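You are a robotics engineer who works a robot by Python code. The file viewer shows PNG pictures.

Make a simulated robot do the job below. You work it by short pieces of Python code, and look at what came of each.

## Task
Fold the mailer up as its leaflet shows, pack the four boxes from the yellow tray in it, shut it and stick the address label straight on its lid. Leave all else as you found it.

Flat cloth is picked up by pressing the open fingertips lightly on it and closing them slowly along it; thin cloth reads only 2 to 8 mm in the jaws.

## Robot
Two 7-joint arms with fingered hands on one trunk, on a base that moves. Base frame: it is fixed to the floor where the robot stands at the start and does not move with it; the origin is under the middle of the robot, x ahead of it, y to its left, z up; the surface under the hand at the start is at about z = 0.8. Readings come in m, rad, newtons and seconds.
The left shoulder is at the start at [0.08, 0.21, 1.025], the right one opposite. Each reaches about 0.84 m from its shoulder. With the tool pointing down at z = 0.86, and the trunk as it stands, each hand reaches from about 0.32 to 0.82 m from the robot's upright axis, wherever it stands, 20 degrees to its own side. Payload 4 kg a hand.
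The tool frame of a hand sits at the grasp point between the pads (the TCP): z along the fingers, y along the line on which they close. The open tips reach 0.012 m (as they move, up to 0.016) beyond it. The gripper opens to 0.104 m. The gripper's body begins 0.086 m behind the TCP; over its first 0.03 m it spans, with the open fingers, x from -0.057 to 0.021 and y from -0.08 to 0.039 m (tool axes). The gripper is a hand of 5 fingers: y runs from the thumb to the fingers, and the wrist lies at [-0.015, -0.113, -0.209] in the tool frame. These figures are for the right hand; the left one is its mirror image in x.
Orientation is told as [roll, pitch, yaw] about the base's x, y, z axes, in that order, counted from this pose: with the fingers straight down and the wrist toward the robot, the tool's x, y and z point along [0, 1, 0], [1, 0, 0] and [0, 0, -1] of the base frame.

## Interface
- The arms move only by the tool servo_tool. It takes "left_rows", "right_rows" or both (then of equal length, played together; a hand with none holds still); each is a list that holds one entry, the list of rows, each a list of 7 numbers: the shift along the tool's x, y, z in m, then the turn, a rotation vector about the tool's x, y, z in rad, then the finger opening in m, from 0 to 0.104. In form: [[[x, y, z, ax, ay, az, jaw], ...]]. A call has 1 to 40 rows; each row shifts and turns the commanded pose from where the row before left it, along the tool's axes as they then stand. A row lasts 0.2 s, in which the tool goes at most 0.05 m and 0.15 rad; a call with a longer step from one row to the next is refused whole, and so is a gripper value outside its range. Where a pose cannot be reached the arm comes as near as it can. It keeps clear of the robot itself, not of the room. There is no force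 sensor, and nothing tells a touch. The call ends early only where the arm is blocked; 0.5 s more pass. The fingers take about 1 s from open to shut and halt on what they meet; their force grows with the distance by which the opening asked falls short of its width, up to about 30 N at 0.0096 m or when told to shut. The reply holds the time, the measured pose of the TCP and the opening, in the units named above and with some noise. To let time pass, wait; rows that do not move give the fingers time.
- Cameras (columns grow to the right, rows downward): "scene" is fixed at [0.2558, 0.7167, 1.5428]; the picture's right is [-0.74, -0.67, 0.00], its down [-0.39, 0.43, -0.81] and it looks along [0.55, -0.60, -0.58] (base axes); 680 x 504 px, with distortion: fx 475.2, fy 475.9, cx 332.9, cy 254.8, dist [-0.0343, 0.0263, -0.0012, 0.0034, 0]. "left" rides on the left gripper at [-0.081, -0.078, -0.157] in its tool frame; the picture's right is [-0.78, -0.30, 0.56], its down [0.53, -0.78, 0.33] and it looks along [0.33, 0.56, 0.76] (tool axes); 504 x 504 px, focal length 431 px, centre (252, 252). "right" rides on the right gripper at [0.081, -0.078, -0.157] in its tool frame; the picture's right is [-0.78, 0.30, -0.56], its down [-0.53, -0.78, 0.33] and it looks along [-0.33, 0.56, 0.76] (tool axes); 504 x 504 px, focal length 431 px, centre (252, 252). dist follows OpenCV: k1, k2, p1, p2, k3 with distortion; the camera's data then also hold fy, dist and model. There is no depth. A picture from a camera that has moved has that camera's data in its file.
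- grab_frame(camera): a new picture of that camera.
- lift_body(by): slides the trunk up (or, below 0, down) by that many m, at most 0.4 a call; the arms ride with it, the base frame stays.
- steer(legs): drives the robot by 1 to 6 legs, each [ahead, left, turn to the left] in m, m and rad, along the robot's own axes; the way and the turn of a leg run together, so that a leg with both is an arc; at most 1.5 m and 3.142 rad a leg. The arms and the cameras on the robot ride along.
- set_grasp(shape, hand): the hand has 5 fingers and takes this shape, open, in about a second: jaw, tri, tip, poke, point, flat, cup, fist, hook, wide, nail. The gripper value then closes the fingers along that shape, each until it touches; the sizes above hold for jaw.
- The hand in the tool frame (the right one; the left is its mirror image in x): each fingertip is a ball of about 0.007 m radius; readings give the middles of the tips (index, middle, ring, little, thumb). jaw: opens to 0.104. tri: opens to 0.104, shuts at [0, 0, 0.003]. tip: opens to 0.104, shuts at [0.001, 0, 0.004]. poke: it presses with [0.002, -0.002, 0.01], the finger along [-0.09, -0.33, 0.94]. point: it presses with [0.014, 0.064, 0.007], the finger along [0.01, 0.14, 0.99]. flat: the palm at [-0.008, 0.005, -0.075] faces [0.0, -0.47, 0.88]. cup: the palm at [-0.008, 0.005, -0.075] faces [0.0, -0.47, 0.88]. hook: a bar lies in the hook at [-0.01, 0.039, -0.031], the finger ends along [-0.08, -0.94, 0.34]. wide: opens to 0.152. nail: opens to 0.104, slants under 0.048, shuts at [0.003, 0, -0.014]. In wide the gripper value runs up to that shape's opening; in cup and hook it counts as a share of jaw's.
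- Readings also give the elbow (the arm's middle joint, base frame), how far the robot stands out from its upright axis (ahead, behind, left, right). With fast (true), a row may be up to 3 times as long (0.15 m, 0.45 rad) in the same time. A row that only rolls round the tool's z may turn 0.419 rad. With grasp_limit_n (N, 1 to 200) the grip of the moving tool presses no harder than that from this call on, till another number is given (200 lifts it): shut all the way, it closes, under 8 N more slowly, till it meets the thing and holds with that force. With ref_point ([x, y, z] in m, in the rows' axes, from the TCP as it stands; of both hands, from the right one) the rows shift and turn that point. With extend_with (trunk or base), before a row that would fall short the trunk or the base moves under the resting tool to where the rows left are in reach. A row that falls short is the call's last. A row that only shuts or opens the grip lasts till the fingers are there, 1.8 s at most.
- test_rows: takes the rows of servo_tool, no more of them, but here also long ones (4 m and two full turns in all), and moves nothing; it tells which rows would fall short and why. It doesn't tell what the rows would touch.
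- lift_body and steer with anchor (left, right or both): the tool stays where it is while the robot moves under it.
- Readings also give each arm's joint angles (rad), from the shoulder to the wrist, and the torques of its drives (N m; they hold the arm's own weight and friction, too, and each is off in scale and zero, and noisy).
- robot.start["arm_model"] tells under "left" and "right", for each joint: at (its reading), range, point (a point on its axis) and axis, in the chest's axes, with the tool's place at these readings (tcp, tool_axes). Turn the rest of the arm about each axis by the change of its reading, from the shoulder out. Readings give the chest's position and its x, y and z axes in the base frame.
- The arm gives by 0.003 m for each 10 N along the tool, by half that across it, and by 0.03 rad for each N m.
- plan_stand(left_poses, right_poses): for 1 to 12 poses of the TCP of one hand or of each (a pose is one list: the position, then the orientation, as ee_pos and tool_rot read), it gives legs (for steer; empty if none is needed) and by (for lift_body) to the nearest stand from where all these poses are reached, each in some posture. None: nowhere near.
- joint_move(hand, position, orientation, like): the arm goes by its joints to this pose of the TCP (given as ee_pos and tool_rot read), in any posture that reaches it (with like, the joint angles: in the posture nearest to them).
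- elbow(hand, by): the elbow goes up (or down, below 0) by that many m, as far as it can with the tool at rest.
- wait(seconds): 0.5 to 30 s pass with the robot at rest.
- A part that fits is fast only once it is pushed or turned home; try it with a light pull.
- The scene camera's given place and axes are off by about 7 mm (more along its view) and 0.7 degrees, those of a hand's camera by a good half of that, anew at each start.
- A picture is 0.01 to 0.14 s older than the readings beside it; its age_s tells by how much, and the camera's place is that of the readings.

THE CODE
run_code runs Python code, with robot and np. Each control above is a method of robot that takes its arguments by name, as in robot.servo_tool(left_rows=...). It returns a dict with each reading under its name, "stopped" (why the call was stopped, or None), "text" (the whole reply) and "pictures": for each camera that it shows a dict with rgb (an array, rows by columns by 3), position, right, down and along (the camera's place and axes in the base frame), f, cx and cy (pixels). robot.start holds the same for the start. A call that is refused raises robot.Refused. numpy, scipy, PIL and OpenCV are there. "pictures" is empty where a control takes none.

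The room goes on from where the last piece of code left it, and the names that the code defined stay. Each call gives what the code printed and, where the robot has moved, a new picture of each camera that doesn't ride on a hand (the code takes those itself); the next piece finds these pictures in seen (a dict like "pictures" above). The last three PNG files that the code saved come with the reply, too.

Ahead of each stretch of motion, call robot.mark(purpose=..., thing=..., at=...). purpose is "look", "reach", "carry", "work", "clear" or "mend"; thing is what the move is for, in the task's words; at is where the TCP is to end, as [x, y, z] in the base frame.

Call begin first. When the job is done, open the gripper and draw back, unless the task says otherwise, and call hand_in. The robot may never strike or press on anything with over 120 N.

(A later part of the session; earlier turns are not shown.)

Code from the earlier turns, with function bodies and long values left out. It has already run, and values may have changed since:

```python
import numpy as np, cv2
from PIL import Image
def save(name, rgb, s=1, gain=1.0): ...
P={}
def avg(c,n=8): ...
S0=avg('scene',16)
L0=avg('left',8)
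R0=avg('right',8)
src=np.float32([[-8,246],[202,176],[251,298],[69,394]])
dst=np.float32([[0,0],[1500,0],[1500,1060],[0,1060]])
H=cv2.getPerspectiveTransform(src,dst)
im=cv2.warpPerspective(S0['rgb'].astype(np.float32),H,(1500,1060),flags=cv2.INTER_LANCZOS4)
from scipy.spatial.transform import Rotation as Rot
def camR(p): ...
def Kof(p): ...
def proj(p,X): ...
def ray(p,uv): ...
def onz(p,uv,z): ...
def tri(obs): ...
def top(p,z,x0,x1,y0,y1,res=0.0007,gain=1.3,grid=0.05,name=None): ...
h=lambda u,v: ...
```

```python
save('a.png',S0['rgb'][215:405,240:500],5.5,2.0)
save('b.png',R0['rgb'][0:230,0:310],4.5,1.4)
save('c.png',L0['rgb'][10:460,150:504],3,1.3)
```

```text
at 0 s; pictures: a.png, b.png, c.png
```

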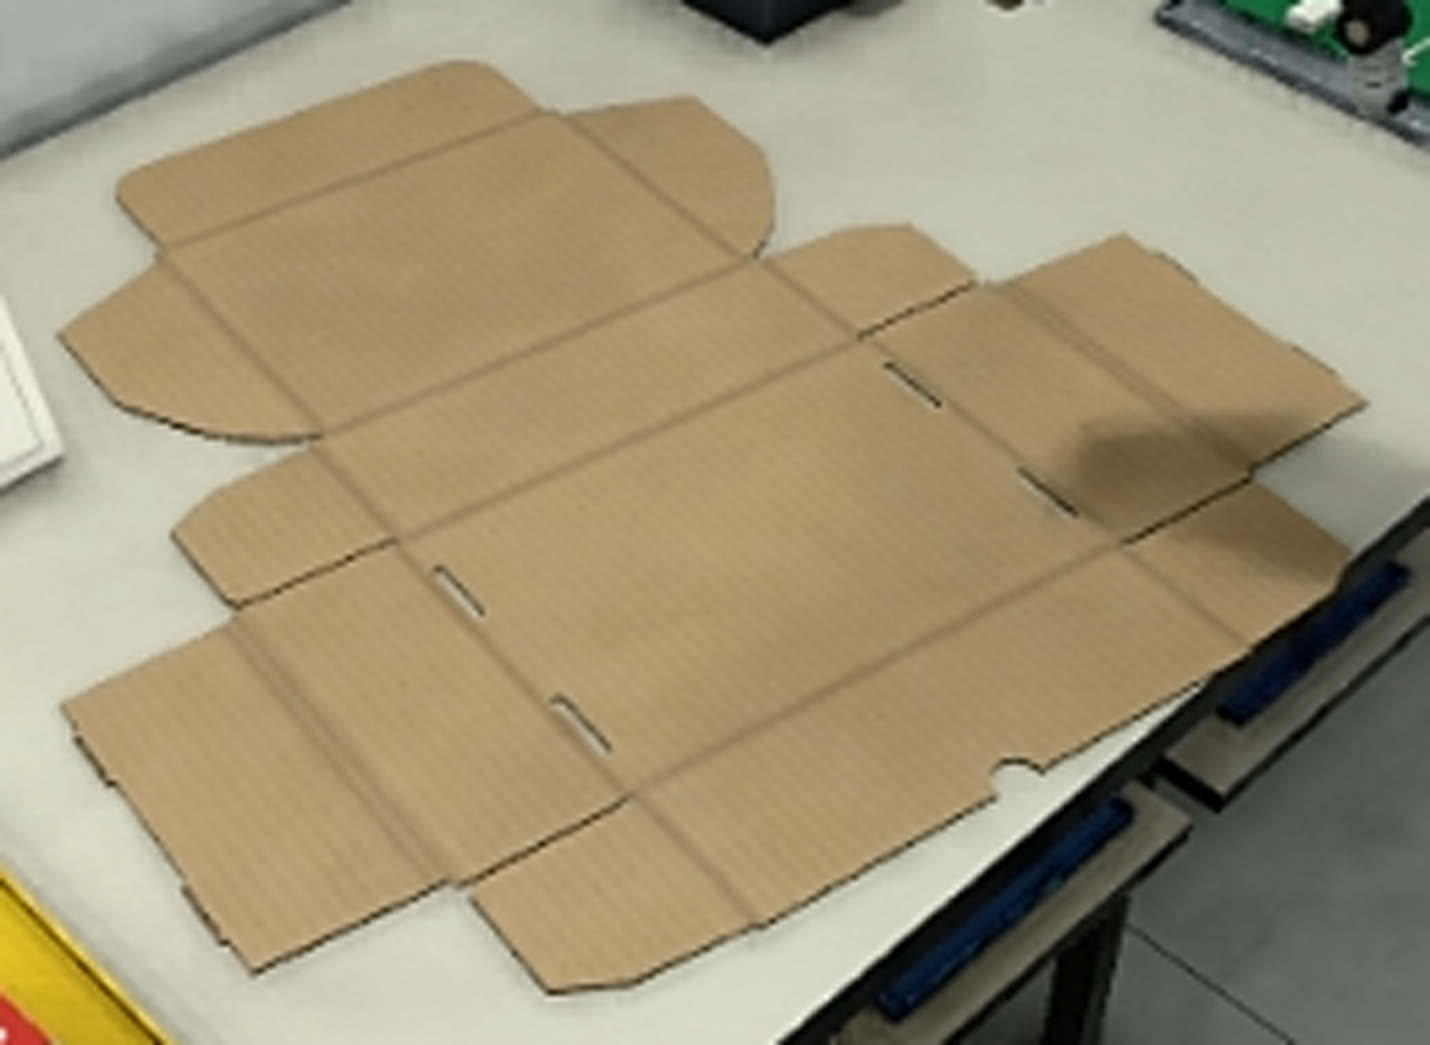

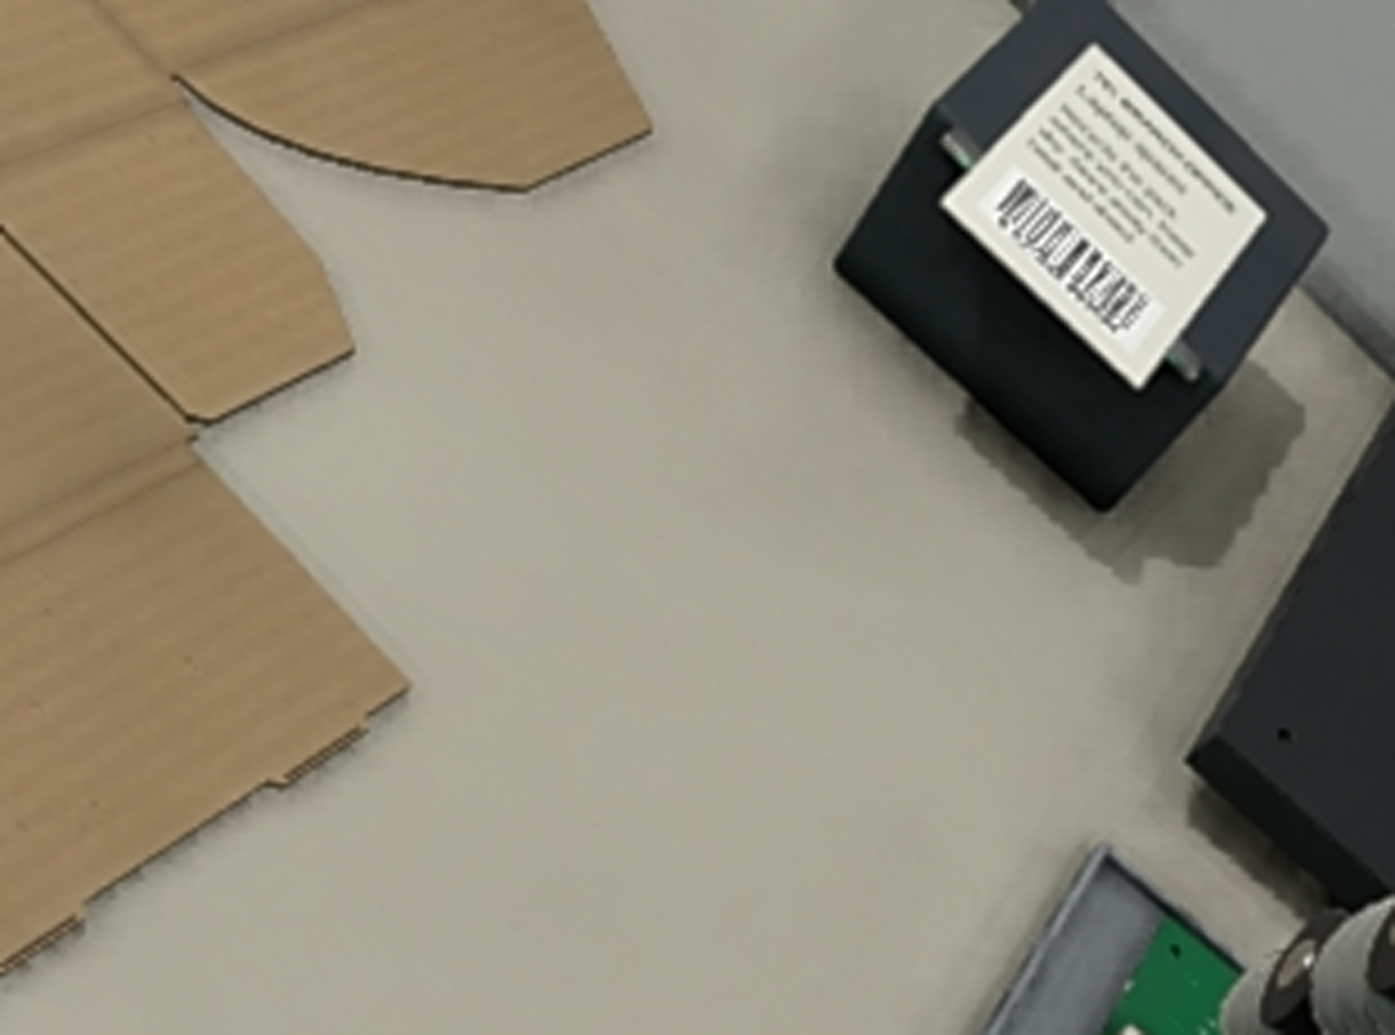

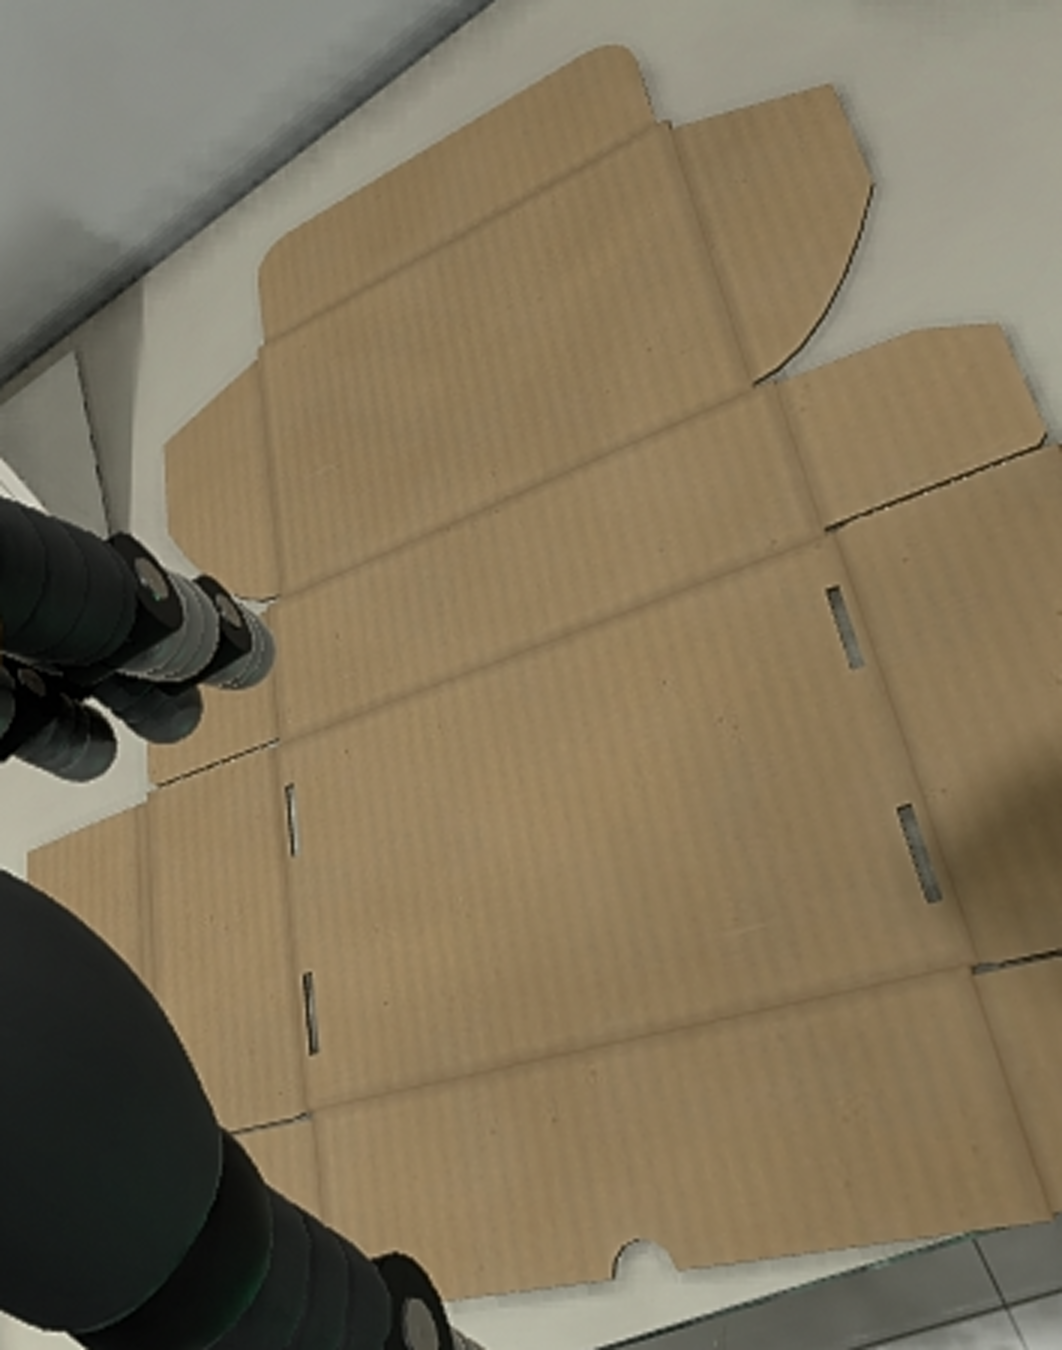

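```python
from scipy.optimize import least_squares
def cr(x0,y0,s): return lambda X,Y:(x0+(X+0.5)/s-0.5,y0+(Y+0.5)/s-0.5)
a=cr(240,215,5.5); b=cr(0,0,4.5); c=cr(150,10,3)
oS={'bFL':a(632,795),'bBL':a(397,540),'bBR':a(860,338),'bFR':a(1120,546),'kL':a(322,437),'kR':a(760,260),'lL':a(160,253),'lR':a(556,112),
'w1L':a(58,335),'w2L':a(115,402),'w1R':a(694,96),'w2R':a(765,152),'eBL':a(171,534),'eBR':a(908,225),'iBL':a(62,706),'iFL':a(254,970),'iBR':a(1123,233),'iFR':a(1367,402),
'eFL':a(549,991),'eFR':a(1352,553),'nL':a(996,797),'nR':a(1043,771),'fL':a(760,926),'fR':a(1252,650),
's1BL':a(437,567),'s2BL':a(480,615),'s2FL':a(558,697),'s1FL':a(607,751),'s1BR':a(888,364),'s2BR':a(938,406),'s2FR':a(1021,470),'s1FR':a(1075,516)}
oL={'bFL':c(311,1114),'bBL':c(279,741),'bBR':c(833,529),'bFR':c(975,966),'kL':c(277,600),'kR':c(768,381),'lL':c(260,347),'lR':c(668,122),'w1L':c(165,446),'w1R':c(832,85),'w2R':c(873,184),
'eBR':c(999,324),'iBL':c(27,852),'nL':c(613,1278),'nR':c(680,1269),'fR':c(1054,1215),'s1BL':c(289,785),'s2BL':c(294,856),'s2FL':c(307,972),'s1FL':c(314,1053),'s1BR':c(833,587),'s2BR':c(856,668),'s2FR':c(905,805),'s1FR':c(934,901)}
oR={'w1R':b(652,128),'w2R':b(525,187),'eBR':b(353,350),'iBR':b(409,686),'kR':b(178,88)}
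D0=dict(a=0.084,b=0.126,H=0.072,kb=0.121,ld=0.16,lb=0.116,w1u=0.135,w2u=0.08,ww=0.066,eu=0.055,el=0.075,iu=0.078,iv=0.15,n=0.011,s1=0.06,s2=0.028,sv=0.117,fb=0.123)
A0=['f','k','lid','wL','wR','eBL','eBR','eFL','eFR','sL','sR']
def pts_model(d,an):
    o={}
    for sn,s in (('L',1),('R',-1)):
        for fn,f in (('F',-1),('B',1)):
            o['b'+fn+sn]=[f*d['a'],s*d['b'],0]
            o['s1'+fn+sn]=[f*d['s1'],s*d['sv'],0];o['s2'+fn+sn]=[f*d['s2'],s*d['sv'],0]
            o['i'+fn+sn]=[f*d['iu'],s*(d['b']+d['iv']),d['iv']*an['s'+sn]]
            o['e'+fn+sn]=[f*(d['a']+d['eu']),s*(d['b']+d['el']),d['eu']*an['f' if f<0 else 'k']+d['el']*an['e'+fn+sn]]
        zk=d['H']*an['k']
        o['k'+sn]=[d['a']+d['H'],s*d['kb'],zk]
        o['l'+sn]=[d['a']+d['H']+d['ld'],s*d['lb'],zk+d['ld']*an['lid']]
        for w in '12': o['w'+w+sn]=[d['a']+d['H']+d['w%su'%w],s*(d['lb']+d['ww']),zk+d['w%su'%w]*an['lid']+d['ww']*an['w'+sn]]
        o['n'+sn]=[-d['a']-d['H'],s*d['n'],d['H']*an['f']]
        o['f'+sn]=[-d['a']-d['H'],s*d['fb'],d['H']*an['f']]
    return o
def pert(p,x):
    q=dict(p);R=camR(p); q['position']=p['position']+R.T@x[:3]
    R2=Rot.from_rotvec(x[3:6]).as_matrix()@R
    q['right'],q['down'],q['along']=R2; return q
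def res(x,ret=False):
    d=dict(zip(D0,x[22:22+len(D0)]));an=dict(zip(A0,x[22+len(D0):]))
    o=pts_model(d,an);Rz=Rot.from_euler('z',x[21]).as_matrix();r=[]
    for i,(p,ob) in enumerate(((S0,oS),(L0,oL),(R0,oR))):
        q=pert(p,x[6*i:6*i+6])
        for k,uv in ob.items(): r+=list((proj(q,x[18:21]+Rz@np.array(o[k]))-uv)/0.5)
        s=1 if i==0 else 0.55
        r+=list(x[6*i:6*i+3]/(0.005*s))+list(x[6*i+3:6*i+6]/(0.008*s))
    r+=[(x[20]-0.802)/0.005]+[v/0.1 for v in an.values()]
    if ret: return d,an
    return np.array(r)
x0=np.r_[np.zeros(18),0.714,0.046,0.802,-0.26,list(D0.values()),np.zeros(len(A0))]
sol=least_squares(res,x0,loss='soft_l1');x=sol.x
d,an=res(x,True)
print(np.round(x[:18].reshape(3,6),4),x[18:22],np.degrees(x[21]),np.sqrt(np.mean(sol.fun**2)))
print({k:round(v,4) for k,v in d.items()});print({k:round(np.degrees(v),1) for k,v in an.items()})
sd=np.sqrt(np.diag(np.linalg.inv(sol.jac.T@sol.jac)));print(np.round(sd[18:22],4),np.round(np.degrees(sd[-len(A0):]),1))
xcal0=x.copy()
```

```text
[[ 0.0008 -0.0013 -0.0008 -0.0013 -0.0079  0.0008]
 [ 0.0001 -0.0013  0.     -0.0046 -0.0076  0.0052]
 [-0.0013  0.0003 -0.0003  0.0003  0.0039  0.0015]] [ 0.7157437   0.03996129  0.80125305 -0.25500041] -14.610447223050219 0.7116794691785795
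{'a': np.float64(0.0843), 'b': np.float64(0.1259), 'H': np.float64(0.0746), 'kb': np.float64(0.1215), 'ld': np.float64(0.1619), 'lb': np.float64(0.1156), 'w1u': np.float64(0.1312), 'w2u': np.float64(0.0711), 'ww': np.float64(0.0674), 'eu': np.float64(0.0567), 'el': np.float64(0.0767), 'iu': np.float64(0.0765), 'iv': np.float64(0.1585), 'n': np.float64(0.0118), 's1': np.float64(0.0608), 's2': np.float64(0.0267), 'sv': np.float64(0.1212), 'fb': np.float64(0.1245)}
{'f': np.float64(-0.6), 'k': np.float64(-0.3), 'lid': np.float64(-0.4), 'wL': np.float64(-0.1), 'wR': np.float64(0.2), 'eBL': np.float64(-1.1), 'eBR': np.float64(-0.8), 'eFL': np.float64(0.1), 'eFR': np.float64(-0.1), 'sL': np.float64(-0.3), 'sR': np.float64(-0.1)}
[0.0033 0.0026 0.0031 0.0039] [0.8 0.8 0.6 1.2 1.1 1.4 0.9 1.4 1.3 0.4 0.5]
at 0 s; pictures: none, as the robot has not moved
```

```python
R_0=np.array([[0,1,0],[1,0,0],[0,0,-1.]]).T
def rpy2R(r): return Rot.from_euler('xyz',r).as_matrix()@R_0
def R2rpy(R): return Rot.from_matrix(R@R_0.T).as_euler('xyz')
AM=robot.start['arm_model']
def rod(a,t):
    K=np.array([[0,-a[2],a[1]],[a[2],0,-a[0]],[-a[1],a[0],0]]); return np.eye(3)+np.sin(t)*K+(1-np.cos(t))*K@K
ARM={}
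for hd in AM:
    m=AM[hd]; ax=np.array(m['axis']);ax/=np.linalg.norm(ax,axis=1)[:,None]
    U,_,Vt=np.linalg.svd(np.array(m['tool_axes']).T)
    ARM[hd]=dict(at=np.array(m['at']),ax=ax,pt=np.array(m['point']),tcp=np.array(m['tcp']),R=U@Vt,rng=np.array(m['range']))
def fk(hd,q):
    m=ARM[hd];R=np.eye(3);t=np.zeros(3);P=[];A=[]
    for i in range(7):
        P.append(R@m['pt'][i]+t);A.append(R@m['ax'][i])
        Ri=rod(m['ax'][i],q[i]-m['at'][i]); t=t+R@(m['pt'][i]-Ri@m['pt'][i]);R=R@Ri
    return R@m['tcp']+t,R@m['R'],np.array(P),np.array(A)
def jac(hd,q):
    p,R,P,A=fk(hd,q); return np.vstack([np.cross(A,p-P).T,A.T])
def ik(hd,p,R,q0,it=80,ns=0.05):
    m=ARM[hd];q=np.array(q0,float);lo,hi=m['rng'].T;mid=(lo+hi)/2;hr=(hi-lo)/2
    for k in range(it):
        pp,RR,P,A=fk(hd,q);e=np.r_[p-pp,0.3*Rot.from_matrix(R@RR.T).as_rotvec()]
        J=np.vstack([np.cross(A,pp-P).T,0.3*A.T]);Ji=J.T@np.linalg.inv(J@J.T+1e-4*np.eye(6))
        dq=Ji@e
        if k<it-10: dq+=(np.eye(7)-Ji@J)@(-ns*4*((q-mid)/hr)**5)
        n=np.abs(dq).max()
        if n>0.3:dq*=0.3/n
        q=np.clip(q+dq,lo,hi)
    return q,np.linalg.norm(e),np.min(np.minimum(q-lo,hi-q))
def Ez(d): return Rot.from_euler('z',d,degrees=True).as_matrix()
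def Ey(d): return Rot.from_euler('y',d,degrees=True).as_matrix()
def Ex(d): return Rot.from_euler('x',d,degrees=True).as_matrix()
np.set_printoptions(precision=4,suppress=True,linewidth=160)
# tool orientation: yaw about vertical, lean>0 tips the fingers forward (wrist lower), roll about the hand's forward axis
def ori(yaw=0,lean=0,roll=0): return Ez(yaw)@Ey(-lean)@Ex(roll)@R_0
tests={'front':([-0.16,-0.04,0.01],ori(0,10)),'front45':([-0.16,-0.04,0.01],ori(0,50)),'hold':([0,-0.05,0.01],ori(60,0)),'sideR':([0,-0.29,0.01],ori(90,10)),'sideR2':([0,-0.12,0.03],ori(90,0)),'sideR3':([0,-0.14,0.05],ori(90,50)),
'wing':([0.25,-0.19,0.01],ori(90,10)),'wingup':([0.04,-0.15,0.15],ori(90,60)),'back':([0.12,-0.05,0.05],ori(120,30))}
for dist in (0.5,0.58):
  for zc in (1.125,1.225,1.325,1.425):
    s=''
    for k,(p,R) in tests.items():
        best=None
        for q0 in ([0.5,1,0,1.3,0,-1,0],[0.8,1.2,-1,1.5,1,-1,0],ARM['right']['at']):
            q,e,mg=ik('right',np.array(p)+[dist,0,0.8-zc],R,q0)
            sc=mg if e<1e-3 else -e
            if best is None or sc>best:best=sc
        s+=' %s %.2f'%(k,best)
    print(dist,zc,s)
# table edge
Sc=pert(S0,xcal0[:6]);Lc=pert(L0,xcal0[6:12]);Rc=pert(R0,xcal0[12:18])
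e1=onz(Sc,a(778,1043),0.8);e2=onz(Sc,a(1429,498),0.8);e3=onz(Rc,h(0,626),0.8);e4=onz(Rc,h(432,888),0.8);e5=onz(Lc,c(625,1348),0.8)
print(e1,e2,e3,e4,e5)
```

```text
0.5 1.125  front 0.35 front45 0.22 hold 0.87 sideR 0.41 sideR2 0.65 sideR3 0.32 wing -0.43 wingup 0.23 back -0.38
0.5 1.225  front 0.60 front45 0.36 hold 0.97 sideR 0.46 sideR2 0.72 sideR3 0.25 wing -0.48 wingup 0.14 back -0.44
0.5 1.325  front 0.70 front45 0.70 hold 1.07 sideR 0.14 sideR2 0.82 sideR3 -0.22 wing -0.52 wingup -0.22 back -0.52
0.5 1.425  front 0.47 front45 0.24 hold 0.59 sideR -0.30 sideR2 0.31 sideR3 -0.44 wing -0.64 wingup -0.46 back -0.60
0.58 1.125  front 0.52 front45 0.31 hold 0.89 sideR 0.32 sideR2 0.58 sideR3 0.20 wing -0.59 wingup -0.10 back -0.56
0.58 1.225  front 0.75 front45 0.46 hold 0.97 sideR -0.11 sideR2 0.66 sideR3 -0.22 wing -0.60 wingup -0.28 back -0.60
0.58 1.325  front 1.02 front45 0.66 hold 0.63 sideR -0.26 sideR2 0.18 sideR3 -0.41 wing -0.64 wingup -0.46 back -0.66
0.58 1.425  front 1.04 front45 0.03 hold -0.18 sideR -0.37 sideR2 -0.14 sideR3 -0.54 wing -0.69 wingup -0.57 back -0.70
[0.5587 0.2353 0.8   ] [ 0.5201 -0.175   0.8   ] [ 0.5125 -0.2773  0.8   ] [ 0.4913 -0.533   0.8   ] [0.5442 0.0972 0.8   ]
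at 0 s; pictures: none, as the robot has not moved
```

```python
BX=dict(c=np.array([0.7157,0.0400,0.8013]),yaw=-14.61)
def B2W(p,bx=None):
    bx=bx or BX; return bx['c']+np.asarray(p,float)@Ez(bx['yaw']).T
def W2B(p,bx=None):
    bx=bx or BX; return (np.asarray(p,float)-bx['c'])@Ez(bx['yaw'])
def topB(p,z,x0,x1,y0,y1,res=0.0005,gain=1.3,grid=0.02,name=None):
    q=dict(p);Rz=Ez(BX['yaw']);q['position']=W2B(p['position'])
    for k in('right','down','along'):q[k]=np.array(p[k])@Rz
    return top(q,z,x0,x1,y0,y1,res,gain,grid,name)
topB(Lc,0,-0.18,0.41,-0.31,0.31,name='a.png');topB(Sc,0,-0.18,0.41,-0.31,0.31,gain=1.9,name='b.png')
print('leg',onz(Sc,h(868,820),0),onz(Sc,h(880,765),0.7))
for nm,o in {'lab nl':(h(765,397),cr(0,0,4.5)(942,203)),'lab nr':(h(822,389),cr(0,0,4.5)(1140,389))}.items(): print(nm,tri([(Sc,o[0]),(Rc,o[1])]))
save('c.png',S0['rgb'][165:235,340:430],14,2.2)
```

```text
leg [ 0.7181 -0.3967  0.    ] [0.5375 0.0361 0.7   ]
lab nl (array([ 0.9552, -0.2963,  0.8616]), [0.012439263991417112, 0.01243926399141712])
lab nr (array([ 0.9135, -0.3726,  0.8725]), [0.00022559692287529496, 0.00022559692287565749])
at 0 s; pictures: a.png, b.png, c.png
```

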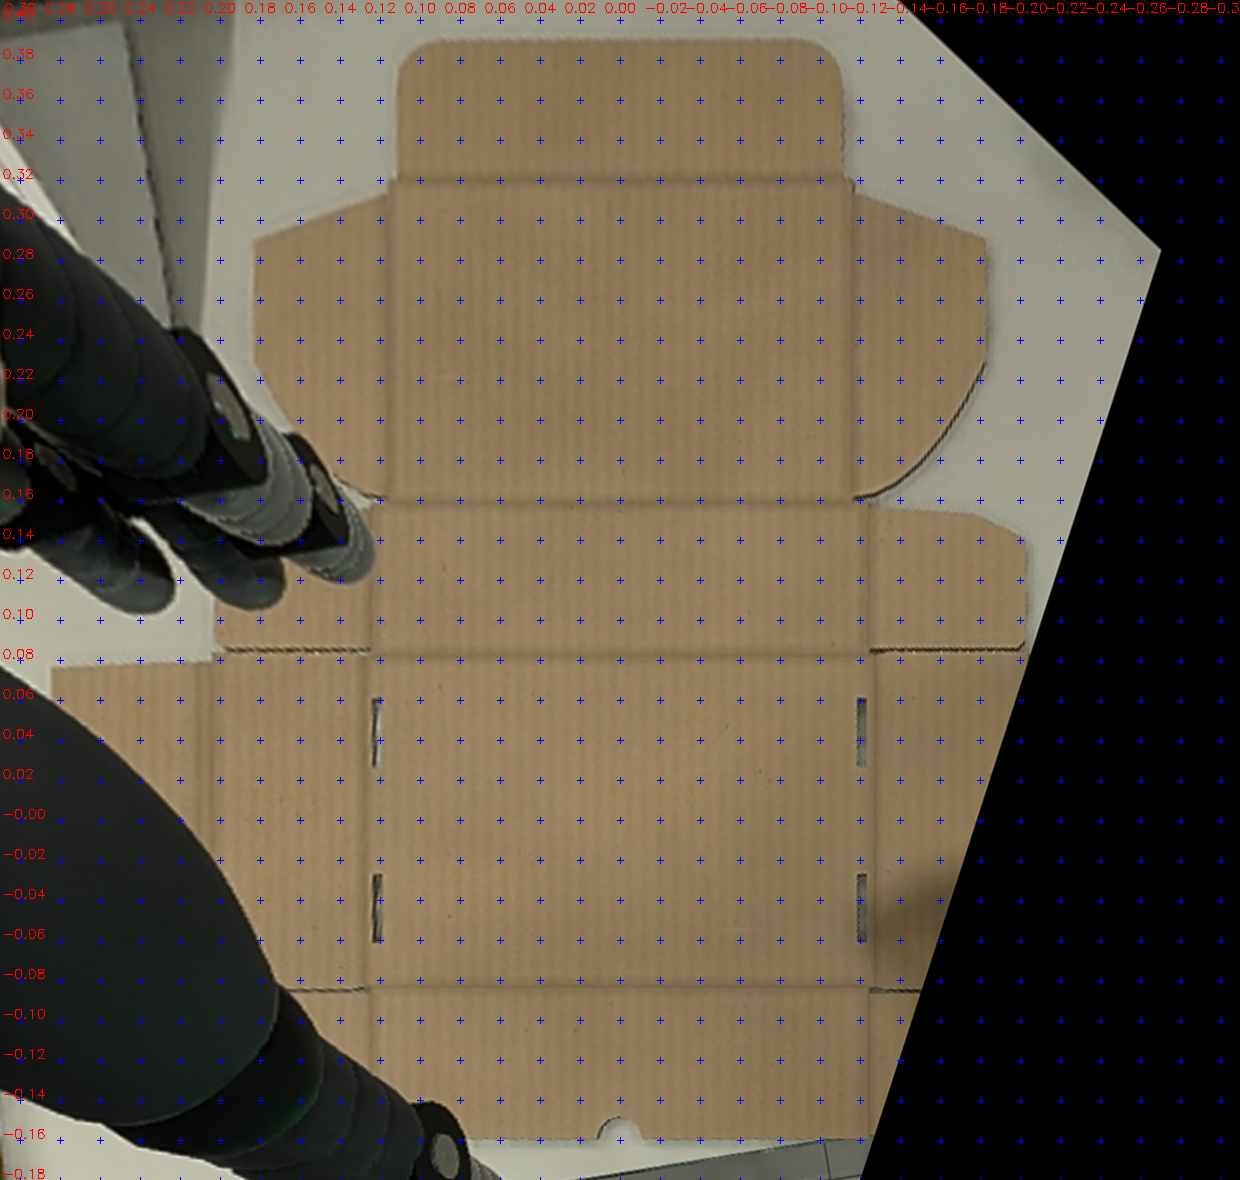

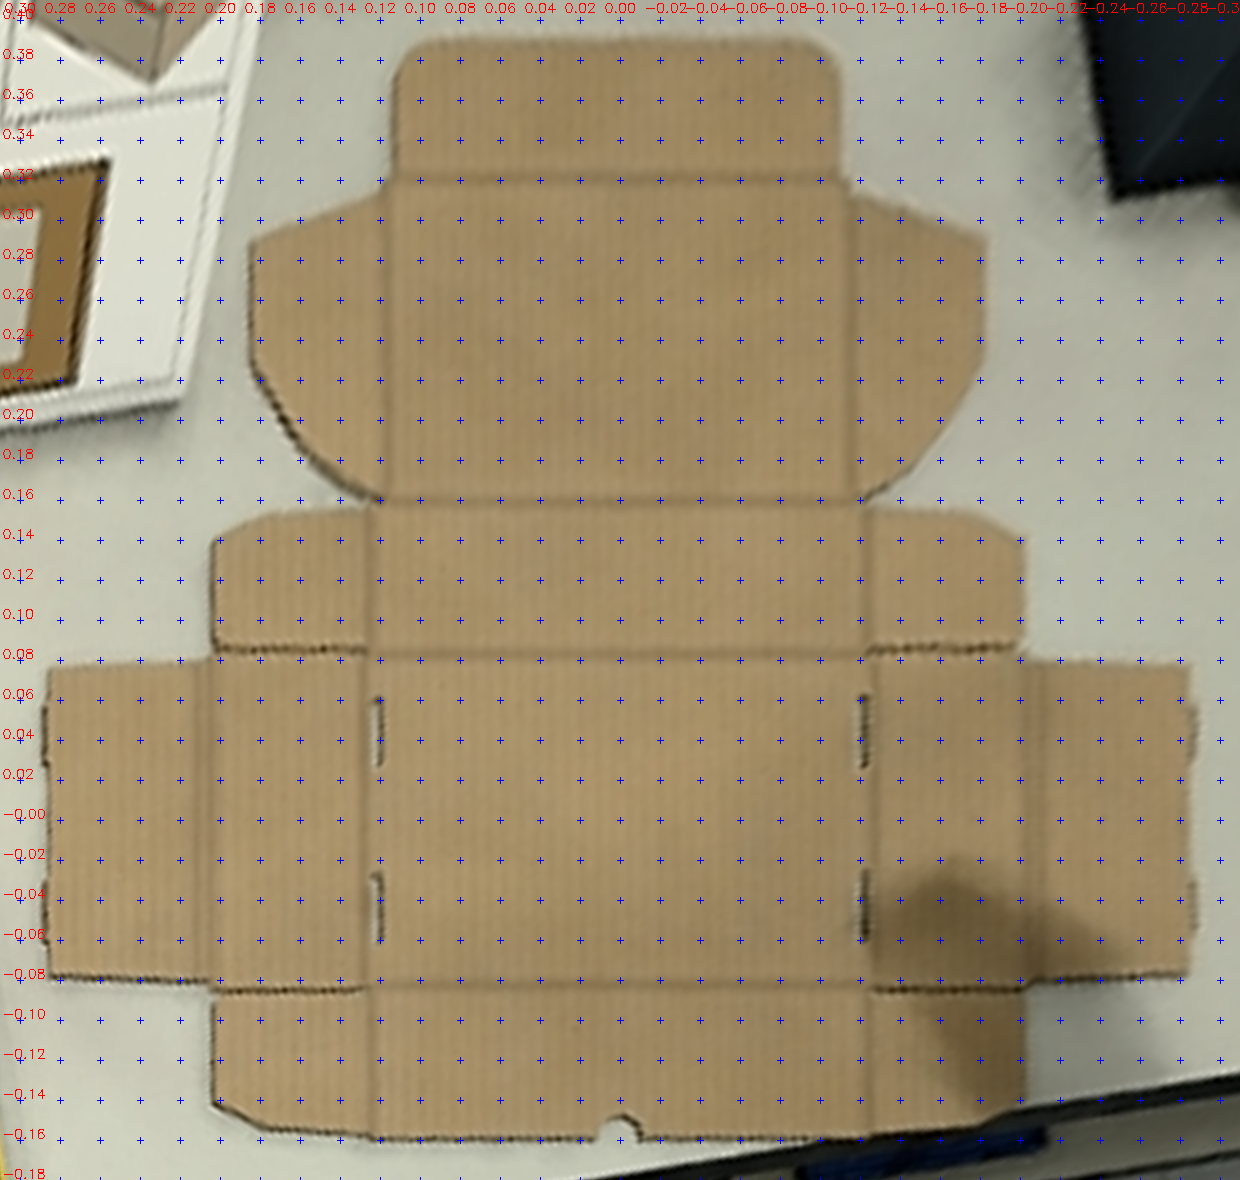

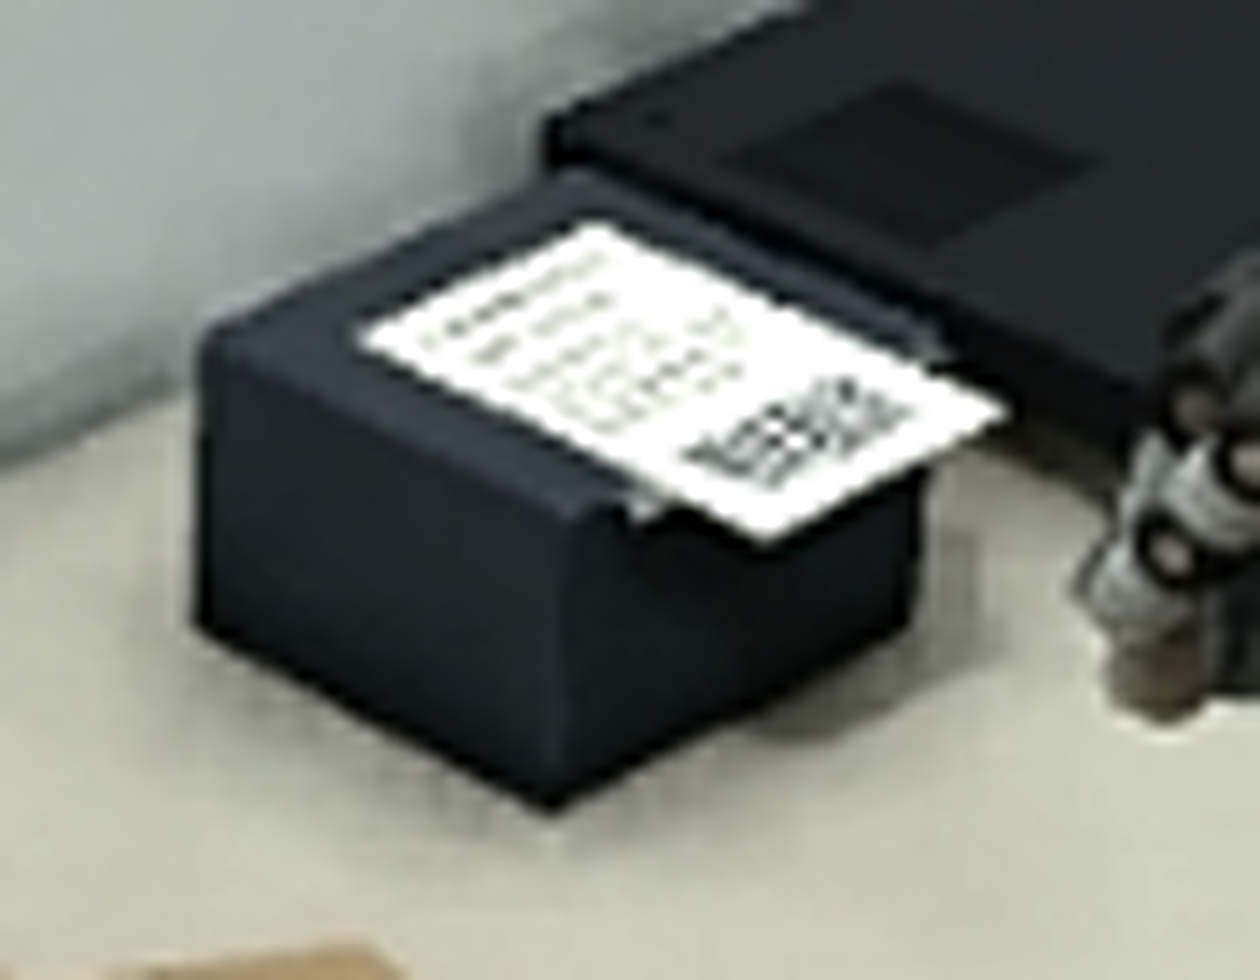

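```python
from scipy.spatial.transform import Slerp
ST={'r':robot.start}
CMD={}
def meas(hd,r=None):
    r=r or ST['r']; return np.array(r[hd+'_ee_pos']),rpy2R(r[hd+'_tool_rot'])
def sync(hds=('left','right')):
    for hd in hds:
        p,R=meas(hd); CMD[hd]=[p,R,CMD[hd][2] if hd in CMD else 0.104]
sync()
def upd(r):
    if 'left_ee_pos' in r or 'right_ee_pos' in r:
        q=dict(ST['r']);q.update(r);ST['r']=q
    return r
def rep():
    r=ST['r']
    for hd in('left','right'):
        p,R=meas(hd);c=CMD[hd]
        print(hd,'B',W2B(p),'err mm',np.round((W2B(p)-W2B(c[0]))*1000,1),'rot',np.round(np.degrees(Rot.from_matrix(R@c[1].T).as_rotvec()),1),'gap',r[hd+'_finger_gap'],'q',np.round(r[hd+'_joint angles'],2))
    print('t',r['clock'],'stopped',r['stopped'],'base',r['robot x, y, heading'],'chest',r['chest position'])
def mkrows(way,step=0.045,ang=0.14):
    # way: {hand:[(p,R,jaw) or None,...]} ; step may be a list per segment
    n=len(next(iter(way.values())));cur={hd:list(CMD[hd]) for hd in way};rows={hd:[] for hd in way};poses={hd:[] for hd in way}
    for i in range(n):
        st=step[i] if isinstance(step,(list,tuple)) else step
        tg={}
        for hd in way:
            w=way[hd][i] or (None,None,None)
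            tg[hd]=[cur[hd][k] if w[k] is None else w[k] for k in range(3)]
        m=1
        for hd in way:
            m=max(m,int(np.ceil(np.linalg.norm(tg[hd][0]-cur[hd][0])/st-1e-6)),int(np.ceil(Rot.from_matrix(cur[hd][1].T@tg[hd][1]).magnitude()/ang-1e-6)))
        for hd in way:
            p0,R0_,j0=cur[hd];rv=Rot.from_matrix(R0_.T@tg[hd][1]).as_rotvec();pp,Rp=p0,R0_
            for k in range(1,m+1):
                p=p0+(np.array(tg[hd][0])-p0)*k/m;R=R0_@Rot.from_rotvec(rv*k/m).as_matrix();j=j0+(tg[hd][2]-j0)*k/m
                rows[hd].append([float(v) for v in np.r_[Rp.T@(p-pp),rv/m,np.clip(j,0,0.152)]]);poses[hd].append([p,R,j]);pp,Rp=p,R
            cur[hd]=[pp,Rp,tg[hd][2]]
    return rows,poses
def test(step=0.045,**way):
    rows,poses=mkrows(way,step);n=len(next(iter(rows.values())))
    if n>40: rows,poses=mkrows(way,0.5,0.6)
    r=robot.test_rows(**{hd+'_rows':[rows[hd]] for hd in rows});print(n,'rows:',r['text'][:900])
def go(step=0.045,ang=0.14,quiet=False,kw={},**way):
    rows,poses=mkrows(way,step,ang);n=len(next(iter(rows.values())))
    for s in range(0,n,40):
        r=upd(robot.servo_tool(**{hd+'_rows':[rows[hd][s:s+40]] for hd in rows},**kw))
        for hd in rows: CMD[hd]=poses[hd][min(s+40,n)-1]
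        if r['stopped']:
            print('STOPPED',r['text'][:700]);rep();raise RuntimeError('stopped')
    if not quiet: rep()
    return r
def mark(p,t,at): robot.mark(purpose=p,thing=t,at=[float(v) for v in at])
# mailer model
def Tm(R=np.eye(3),t=(0,0,0)):
    T=np.eye(4);T[:3,:3]=R;T[:3,3]=t;return T
def hinge(p,ax,deg):
    R=rod(np.array(ax,float),np.radians(deg));return Tm(R,np.array(p)-R@np.array(p,float))
ANG={k:0. for k in 'f k lid tuck wL wR eFL eFR eBL eBR sL sR pL pR iL iR'.split()}
def panels(an):
    o={};A=0.0828;Hh=0.1595;I=np.eye(4)
    def add(n,T,pl): o[n]=np.array([[x,y,0,1] for x,y in pl])@T.T[:,:3]; o.setdefault('_T',{})[n]=T
    add('base',I,[(-A,-.1275),(A,-.1275),(A,.1275),(-A,.1275)])
    Tf=hinge([-A,0,0],[0,1,0],an['f']);Tk=hinge([A,0,0],[0,-1,0],an['k'])
    add('f',Tf,[(-A,-.1245),(-Hh,-.1245),(-Hh,-.011),(-Hh+.008,-.008),(-Hh+.011,0),(-Hh+.008,.008),(-Hh,.011),(-Hh,.1245),(-A,.1245)])
    add('k',Tk,[(A,-.1245),(Hh,-.1245),(Hh,.1245),(A,.1245)])
    Tl=Tk@hinge([Hh,0,0],[0,-1,0],an['lid']);add('lid',Tl,[(Hh,-.116),(.32,-.116),(.32,.116),(Hh,.116)])
    add('tuck',Tl@hinge([.32,0,0],[0,-1,0],an['tuck']),[(.32,-.112),(.37,-.112),(.384,-.106),(.39,-.092),(.39,.092),(.384,.106),(.37,.112),(.32,.112)])
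    for sn,s in(('L',1),('R',-1)):
        add('w'+sn,Tl@hinge([0,s*.116,0],[s,0,0],an['w'+sn]),[(u,s*v) for u,v in[(.161,.116),(.165,.133),(.177,.149),(.199,.167),(.229,.183),(.29,.183),(.313,.116)]])
        for fn,f,T in(('F',-1,Tf),('B',1,Tk)):
            add('e'+fn+sn,T@hinge([0,s*.1245,0],[s,0,0],an['e'+fn+sn]),[(f*u,s*v) for u,v in[(.0858,.1245),(.0858,.199),(.09,.203),(.141,.203),(.1535,.178),(.157,.1245)]])
        Ts=hinge([0,s*.1275,0],[s,0,0],an['s'+sn]);add('s'+sn,Ts,[(-A,s*.1275),(-A,s*.2045),(A,s*.2045),(A,s*.1275)])
        Tp=Ts@hinge([0,s*.2045,0],[s,0,0],an['p'+sn]);add('p'+sn,Tp,[(-.08,s*.2045),(-.08,s*.211),(.08,s*.211),(.08,s*.2045)])
        add('i'+sn,Tp@hinge([0,s*.211,0],[s,0,0],an['i'+sn]),[(u,s*v) for u,v in[(-.08,.211),(-.0765,.2845),(-.06,.2845),(-.058,.288),(-.03,.288),(-.028,.2845),(.028,.2845),(.03,.288),(.058,.288),(.06,.2845),(.0765,.2845),(.08,.211)]])
        for f in(-1,1): add('slot%d'%f+sn,I,[(f*.0267,s*.119),(f*.0608,s*.119),(f*.0608,s*.1235),(f*.0267,s*.1235)])
    return o
CAL={'scene':xcal0[:6].copy(),'left':xcal0[6:12].copy(),'right':xcal0[12:18].copy()}
def shot(cn,n=3):
    p=avg(cn,n);q=pert(p,CAL[cn]);q['raw']=p;q['name']=cn;return q
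def view(p,name=None,box=None,s=2,gain=None,model=True,pts=None,an=None,bx=None):
    Hh,W=p['rgb'].shape[:2];x0,y0,x1,y1=box or(0,0,W,Hh);gain=gain or (1.9 if W>600 else 1.3)
    im=cv2.resize(np.clip(p['rgb'][y0:y1,x0:x1]*gain,0,255).astype(np.uint8),None,fx=s,fy=s,interpolation=cv2.INTER_CUBIC)
    f=lambda X:np.round(((proj(p,X)-[x0,y0]+0.5)*s-0.5)*16).clip(-1e6,1e6).astype(np.int32)
    if model:
        for k,pl in panels(an or ANG).items():
            if k=='_T':continue
            X=B2W(pl,bx)
            for i in range(len(X)):
                seg=np.linspace(X[i],X[(i+1)%len(X)],6);seg=seg[(seg-p['position'])@p['along']>0.03]
                if len(seg)>1: cv2.polylines(im,[f(seg)],False,(255,0,0),1,cv2.LINE_AA,4)
    if pts is not None:
        for X in pts: cv2.circle(im,tuple(int(v) for v in f(np.array(X))),48,(0,255,255),1,cv2.LINE_AA,4)
    if name: Image.fromarray(im).save(name)
    return im
def tips(hd):
    p,R=meas(hd);return p+np.array(ST['r'][hd+'_fingertips'])@R.T
mark('reach','mailer',B2W([0.015,0.07,0.01]))
upd(robot.lift_body(by=0.18))
r=upd(robot.steer(legs=[[0.20,0.037,-0.091]]));print(r['text'])
sync()
S1,L1,R1=shot('scene'),shot('left'),shot('right')
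view(L1,'a.png',pts=tips('left'));view(R1,'b.png',pts=tips('right'));view(S1,'c.png',pts=np.r_[tips('left'),tips('right')]);
```

```text
clock: 5.0
left_ee_pos: [0.7742, -0.021, 1.2751]
left_tool_rot: [0.003, 0.006, -0.102]
left_finger_gap: 0.1037
left_shape: jaw
left_fingertips: [[-0.006, 0.0577, 0.0032], [0.011, 0.0595, 0.004], [0.0285, 0.0594, 0.0002], [0.0432, 0.0569, -0.0193], [0.0001, -0.0588, 0.0026]]
left_joint angles: [-0.546, 1.667, 0.164, 1.011, -0.518, -2.018, 0.126]
left_joint torques: [0.27, 13.58, -2.19, 3.54, -0.06, 0.82, -0.08]
left_elbow: [0.5416, 0.0436, 1.2139]
right_ee_pos: [0.6457, -0.3976, 1.2738]
right_tool_rot: [0.005, 0.002, -0.1]
right_finger_gap: 0.1034
right_shape: jaw
right_fingertips: [[0.0062, 0.0588, 0.0034], [-0.0108, 0.0594, 0.0042], [-0.0272, 0.0594, 0.0003], [-0.0435, 0.0571, -0.019], [-0.0004, -0.0587, 0.0023]]
right_joint angles: [0.967, 1.686, -0.499, 1.36, 1.178, -2.018, 0.197]
right_joint torques: [1.11, 14.8, 3.81, 0.7, -0.05, 0.71, 0.06]
right_elbow: [0.3961, -0.4581, 1.2185]
trunk travel left (down, up): [-0.579, 0.261]
robot x, y, heading: [0.1974, 0.0248, -0.103]
stands out: [0.652, 0.27, 0.297, 0.531]
chest position: [0.2052, 0.0245, 1.2037]
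chest axes: [[0.9949, -0.1009, -0.004], [0.1009, 0.9949, 0.0014], [0.0038, -0.0018, 1.0]]
at 5 s; pictures: scene, a.png, b.png, c.png
```

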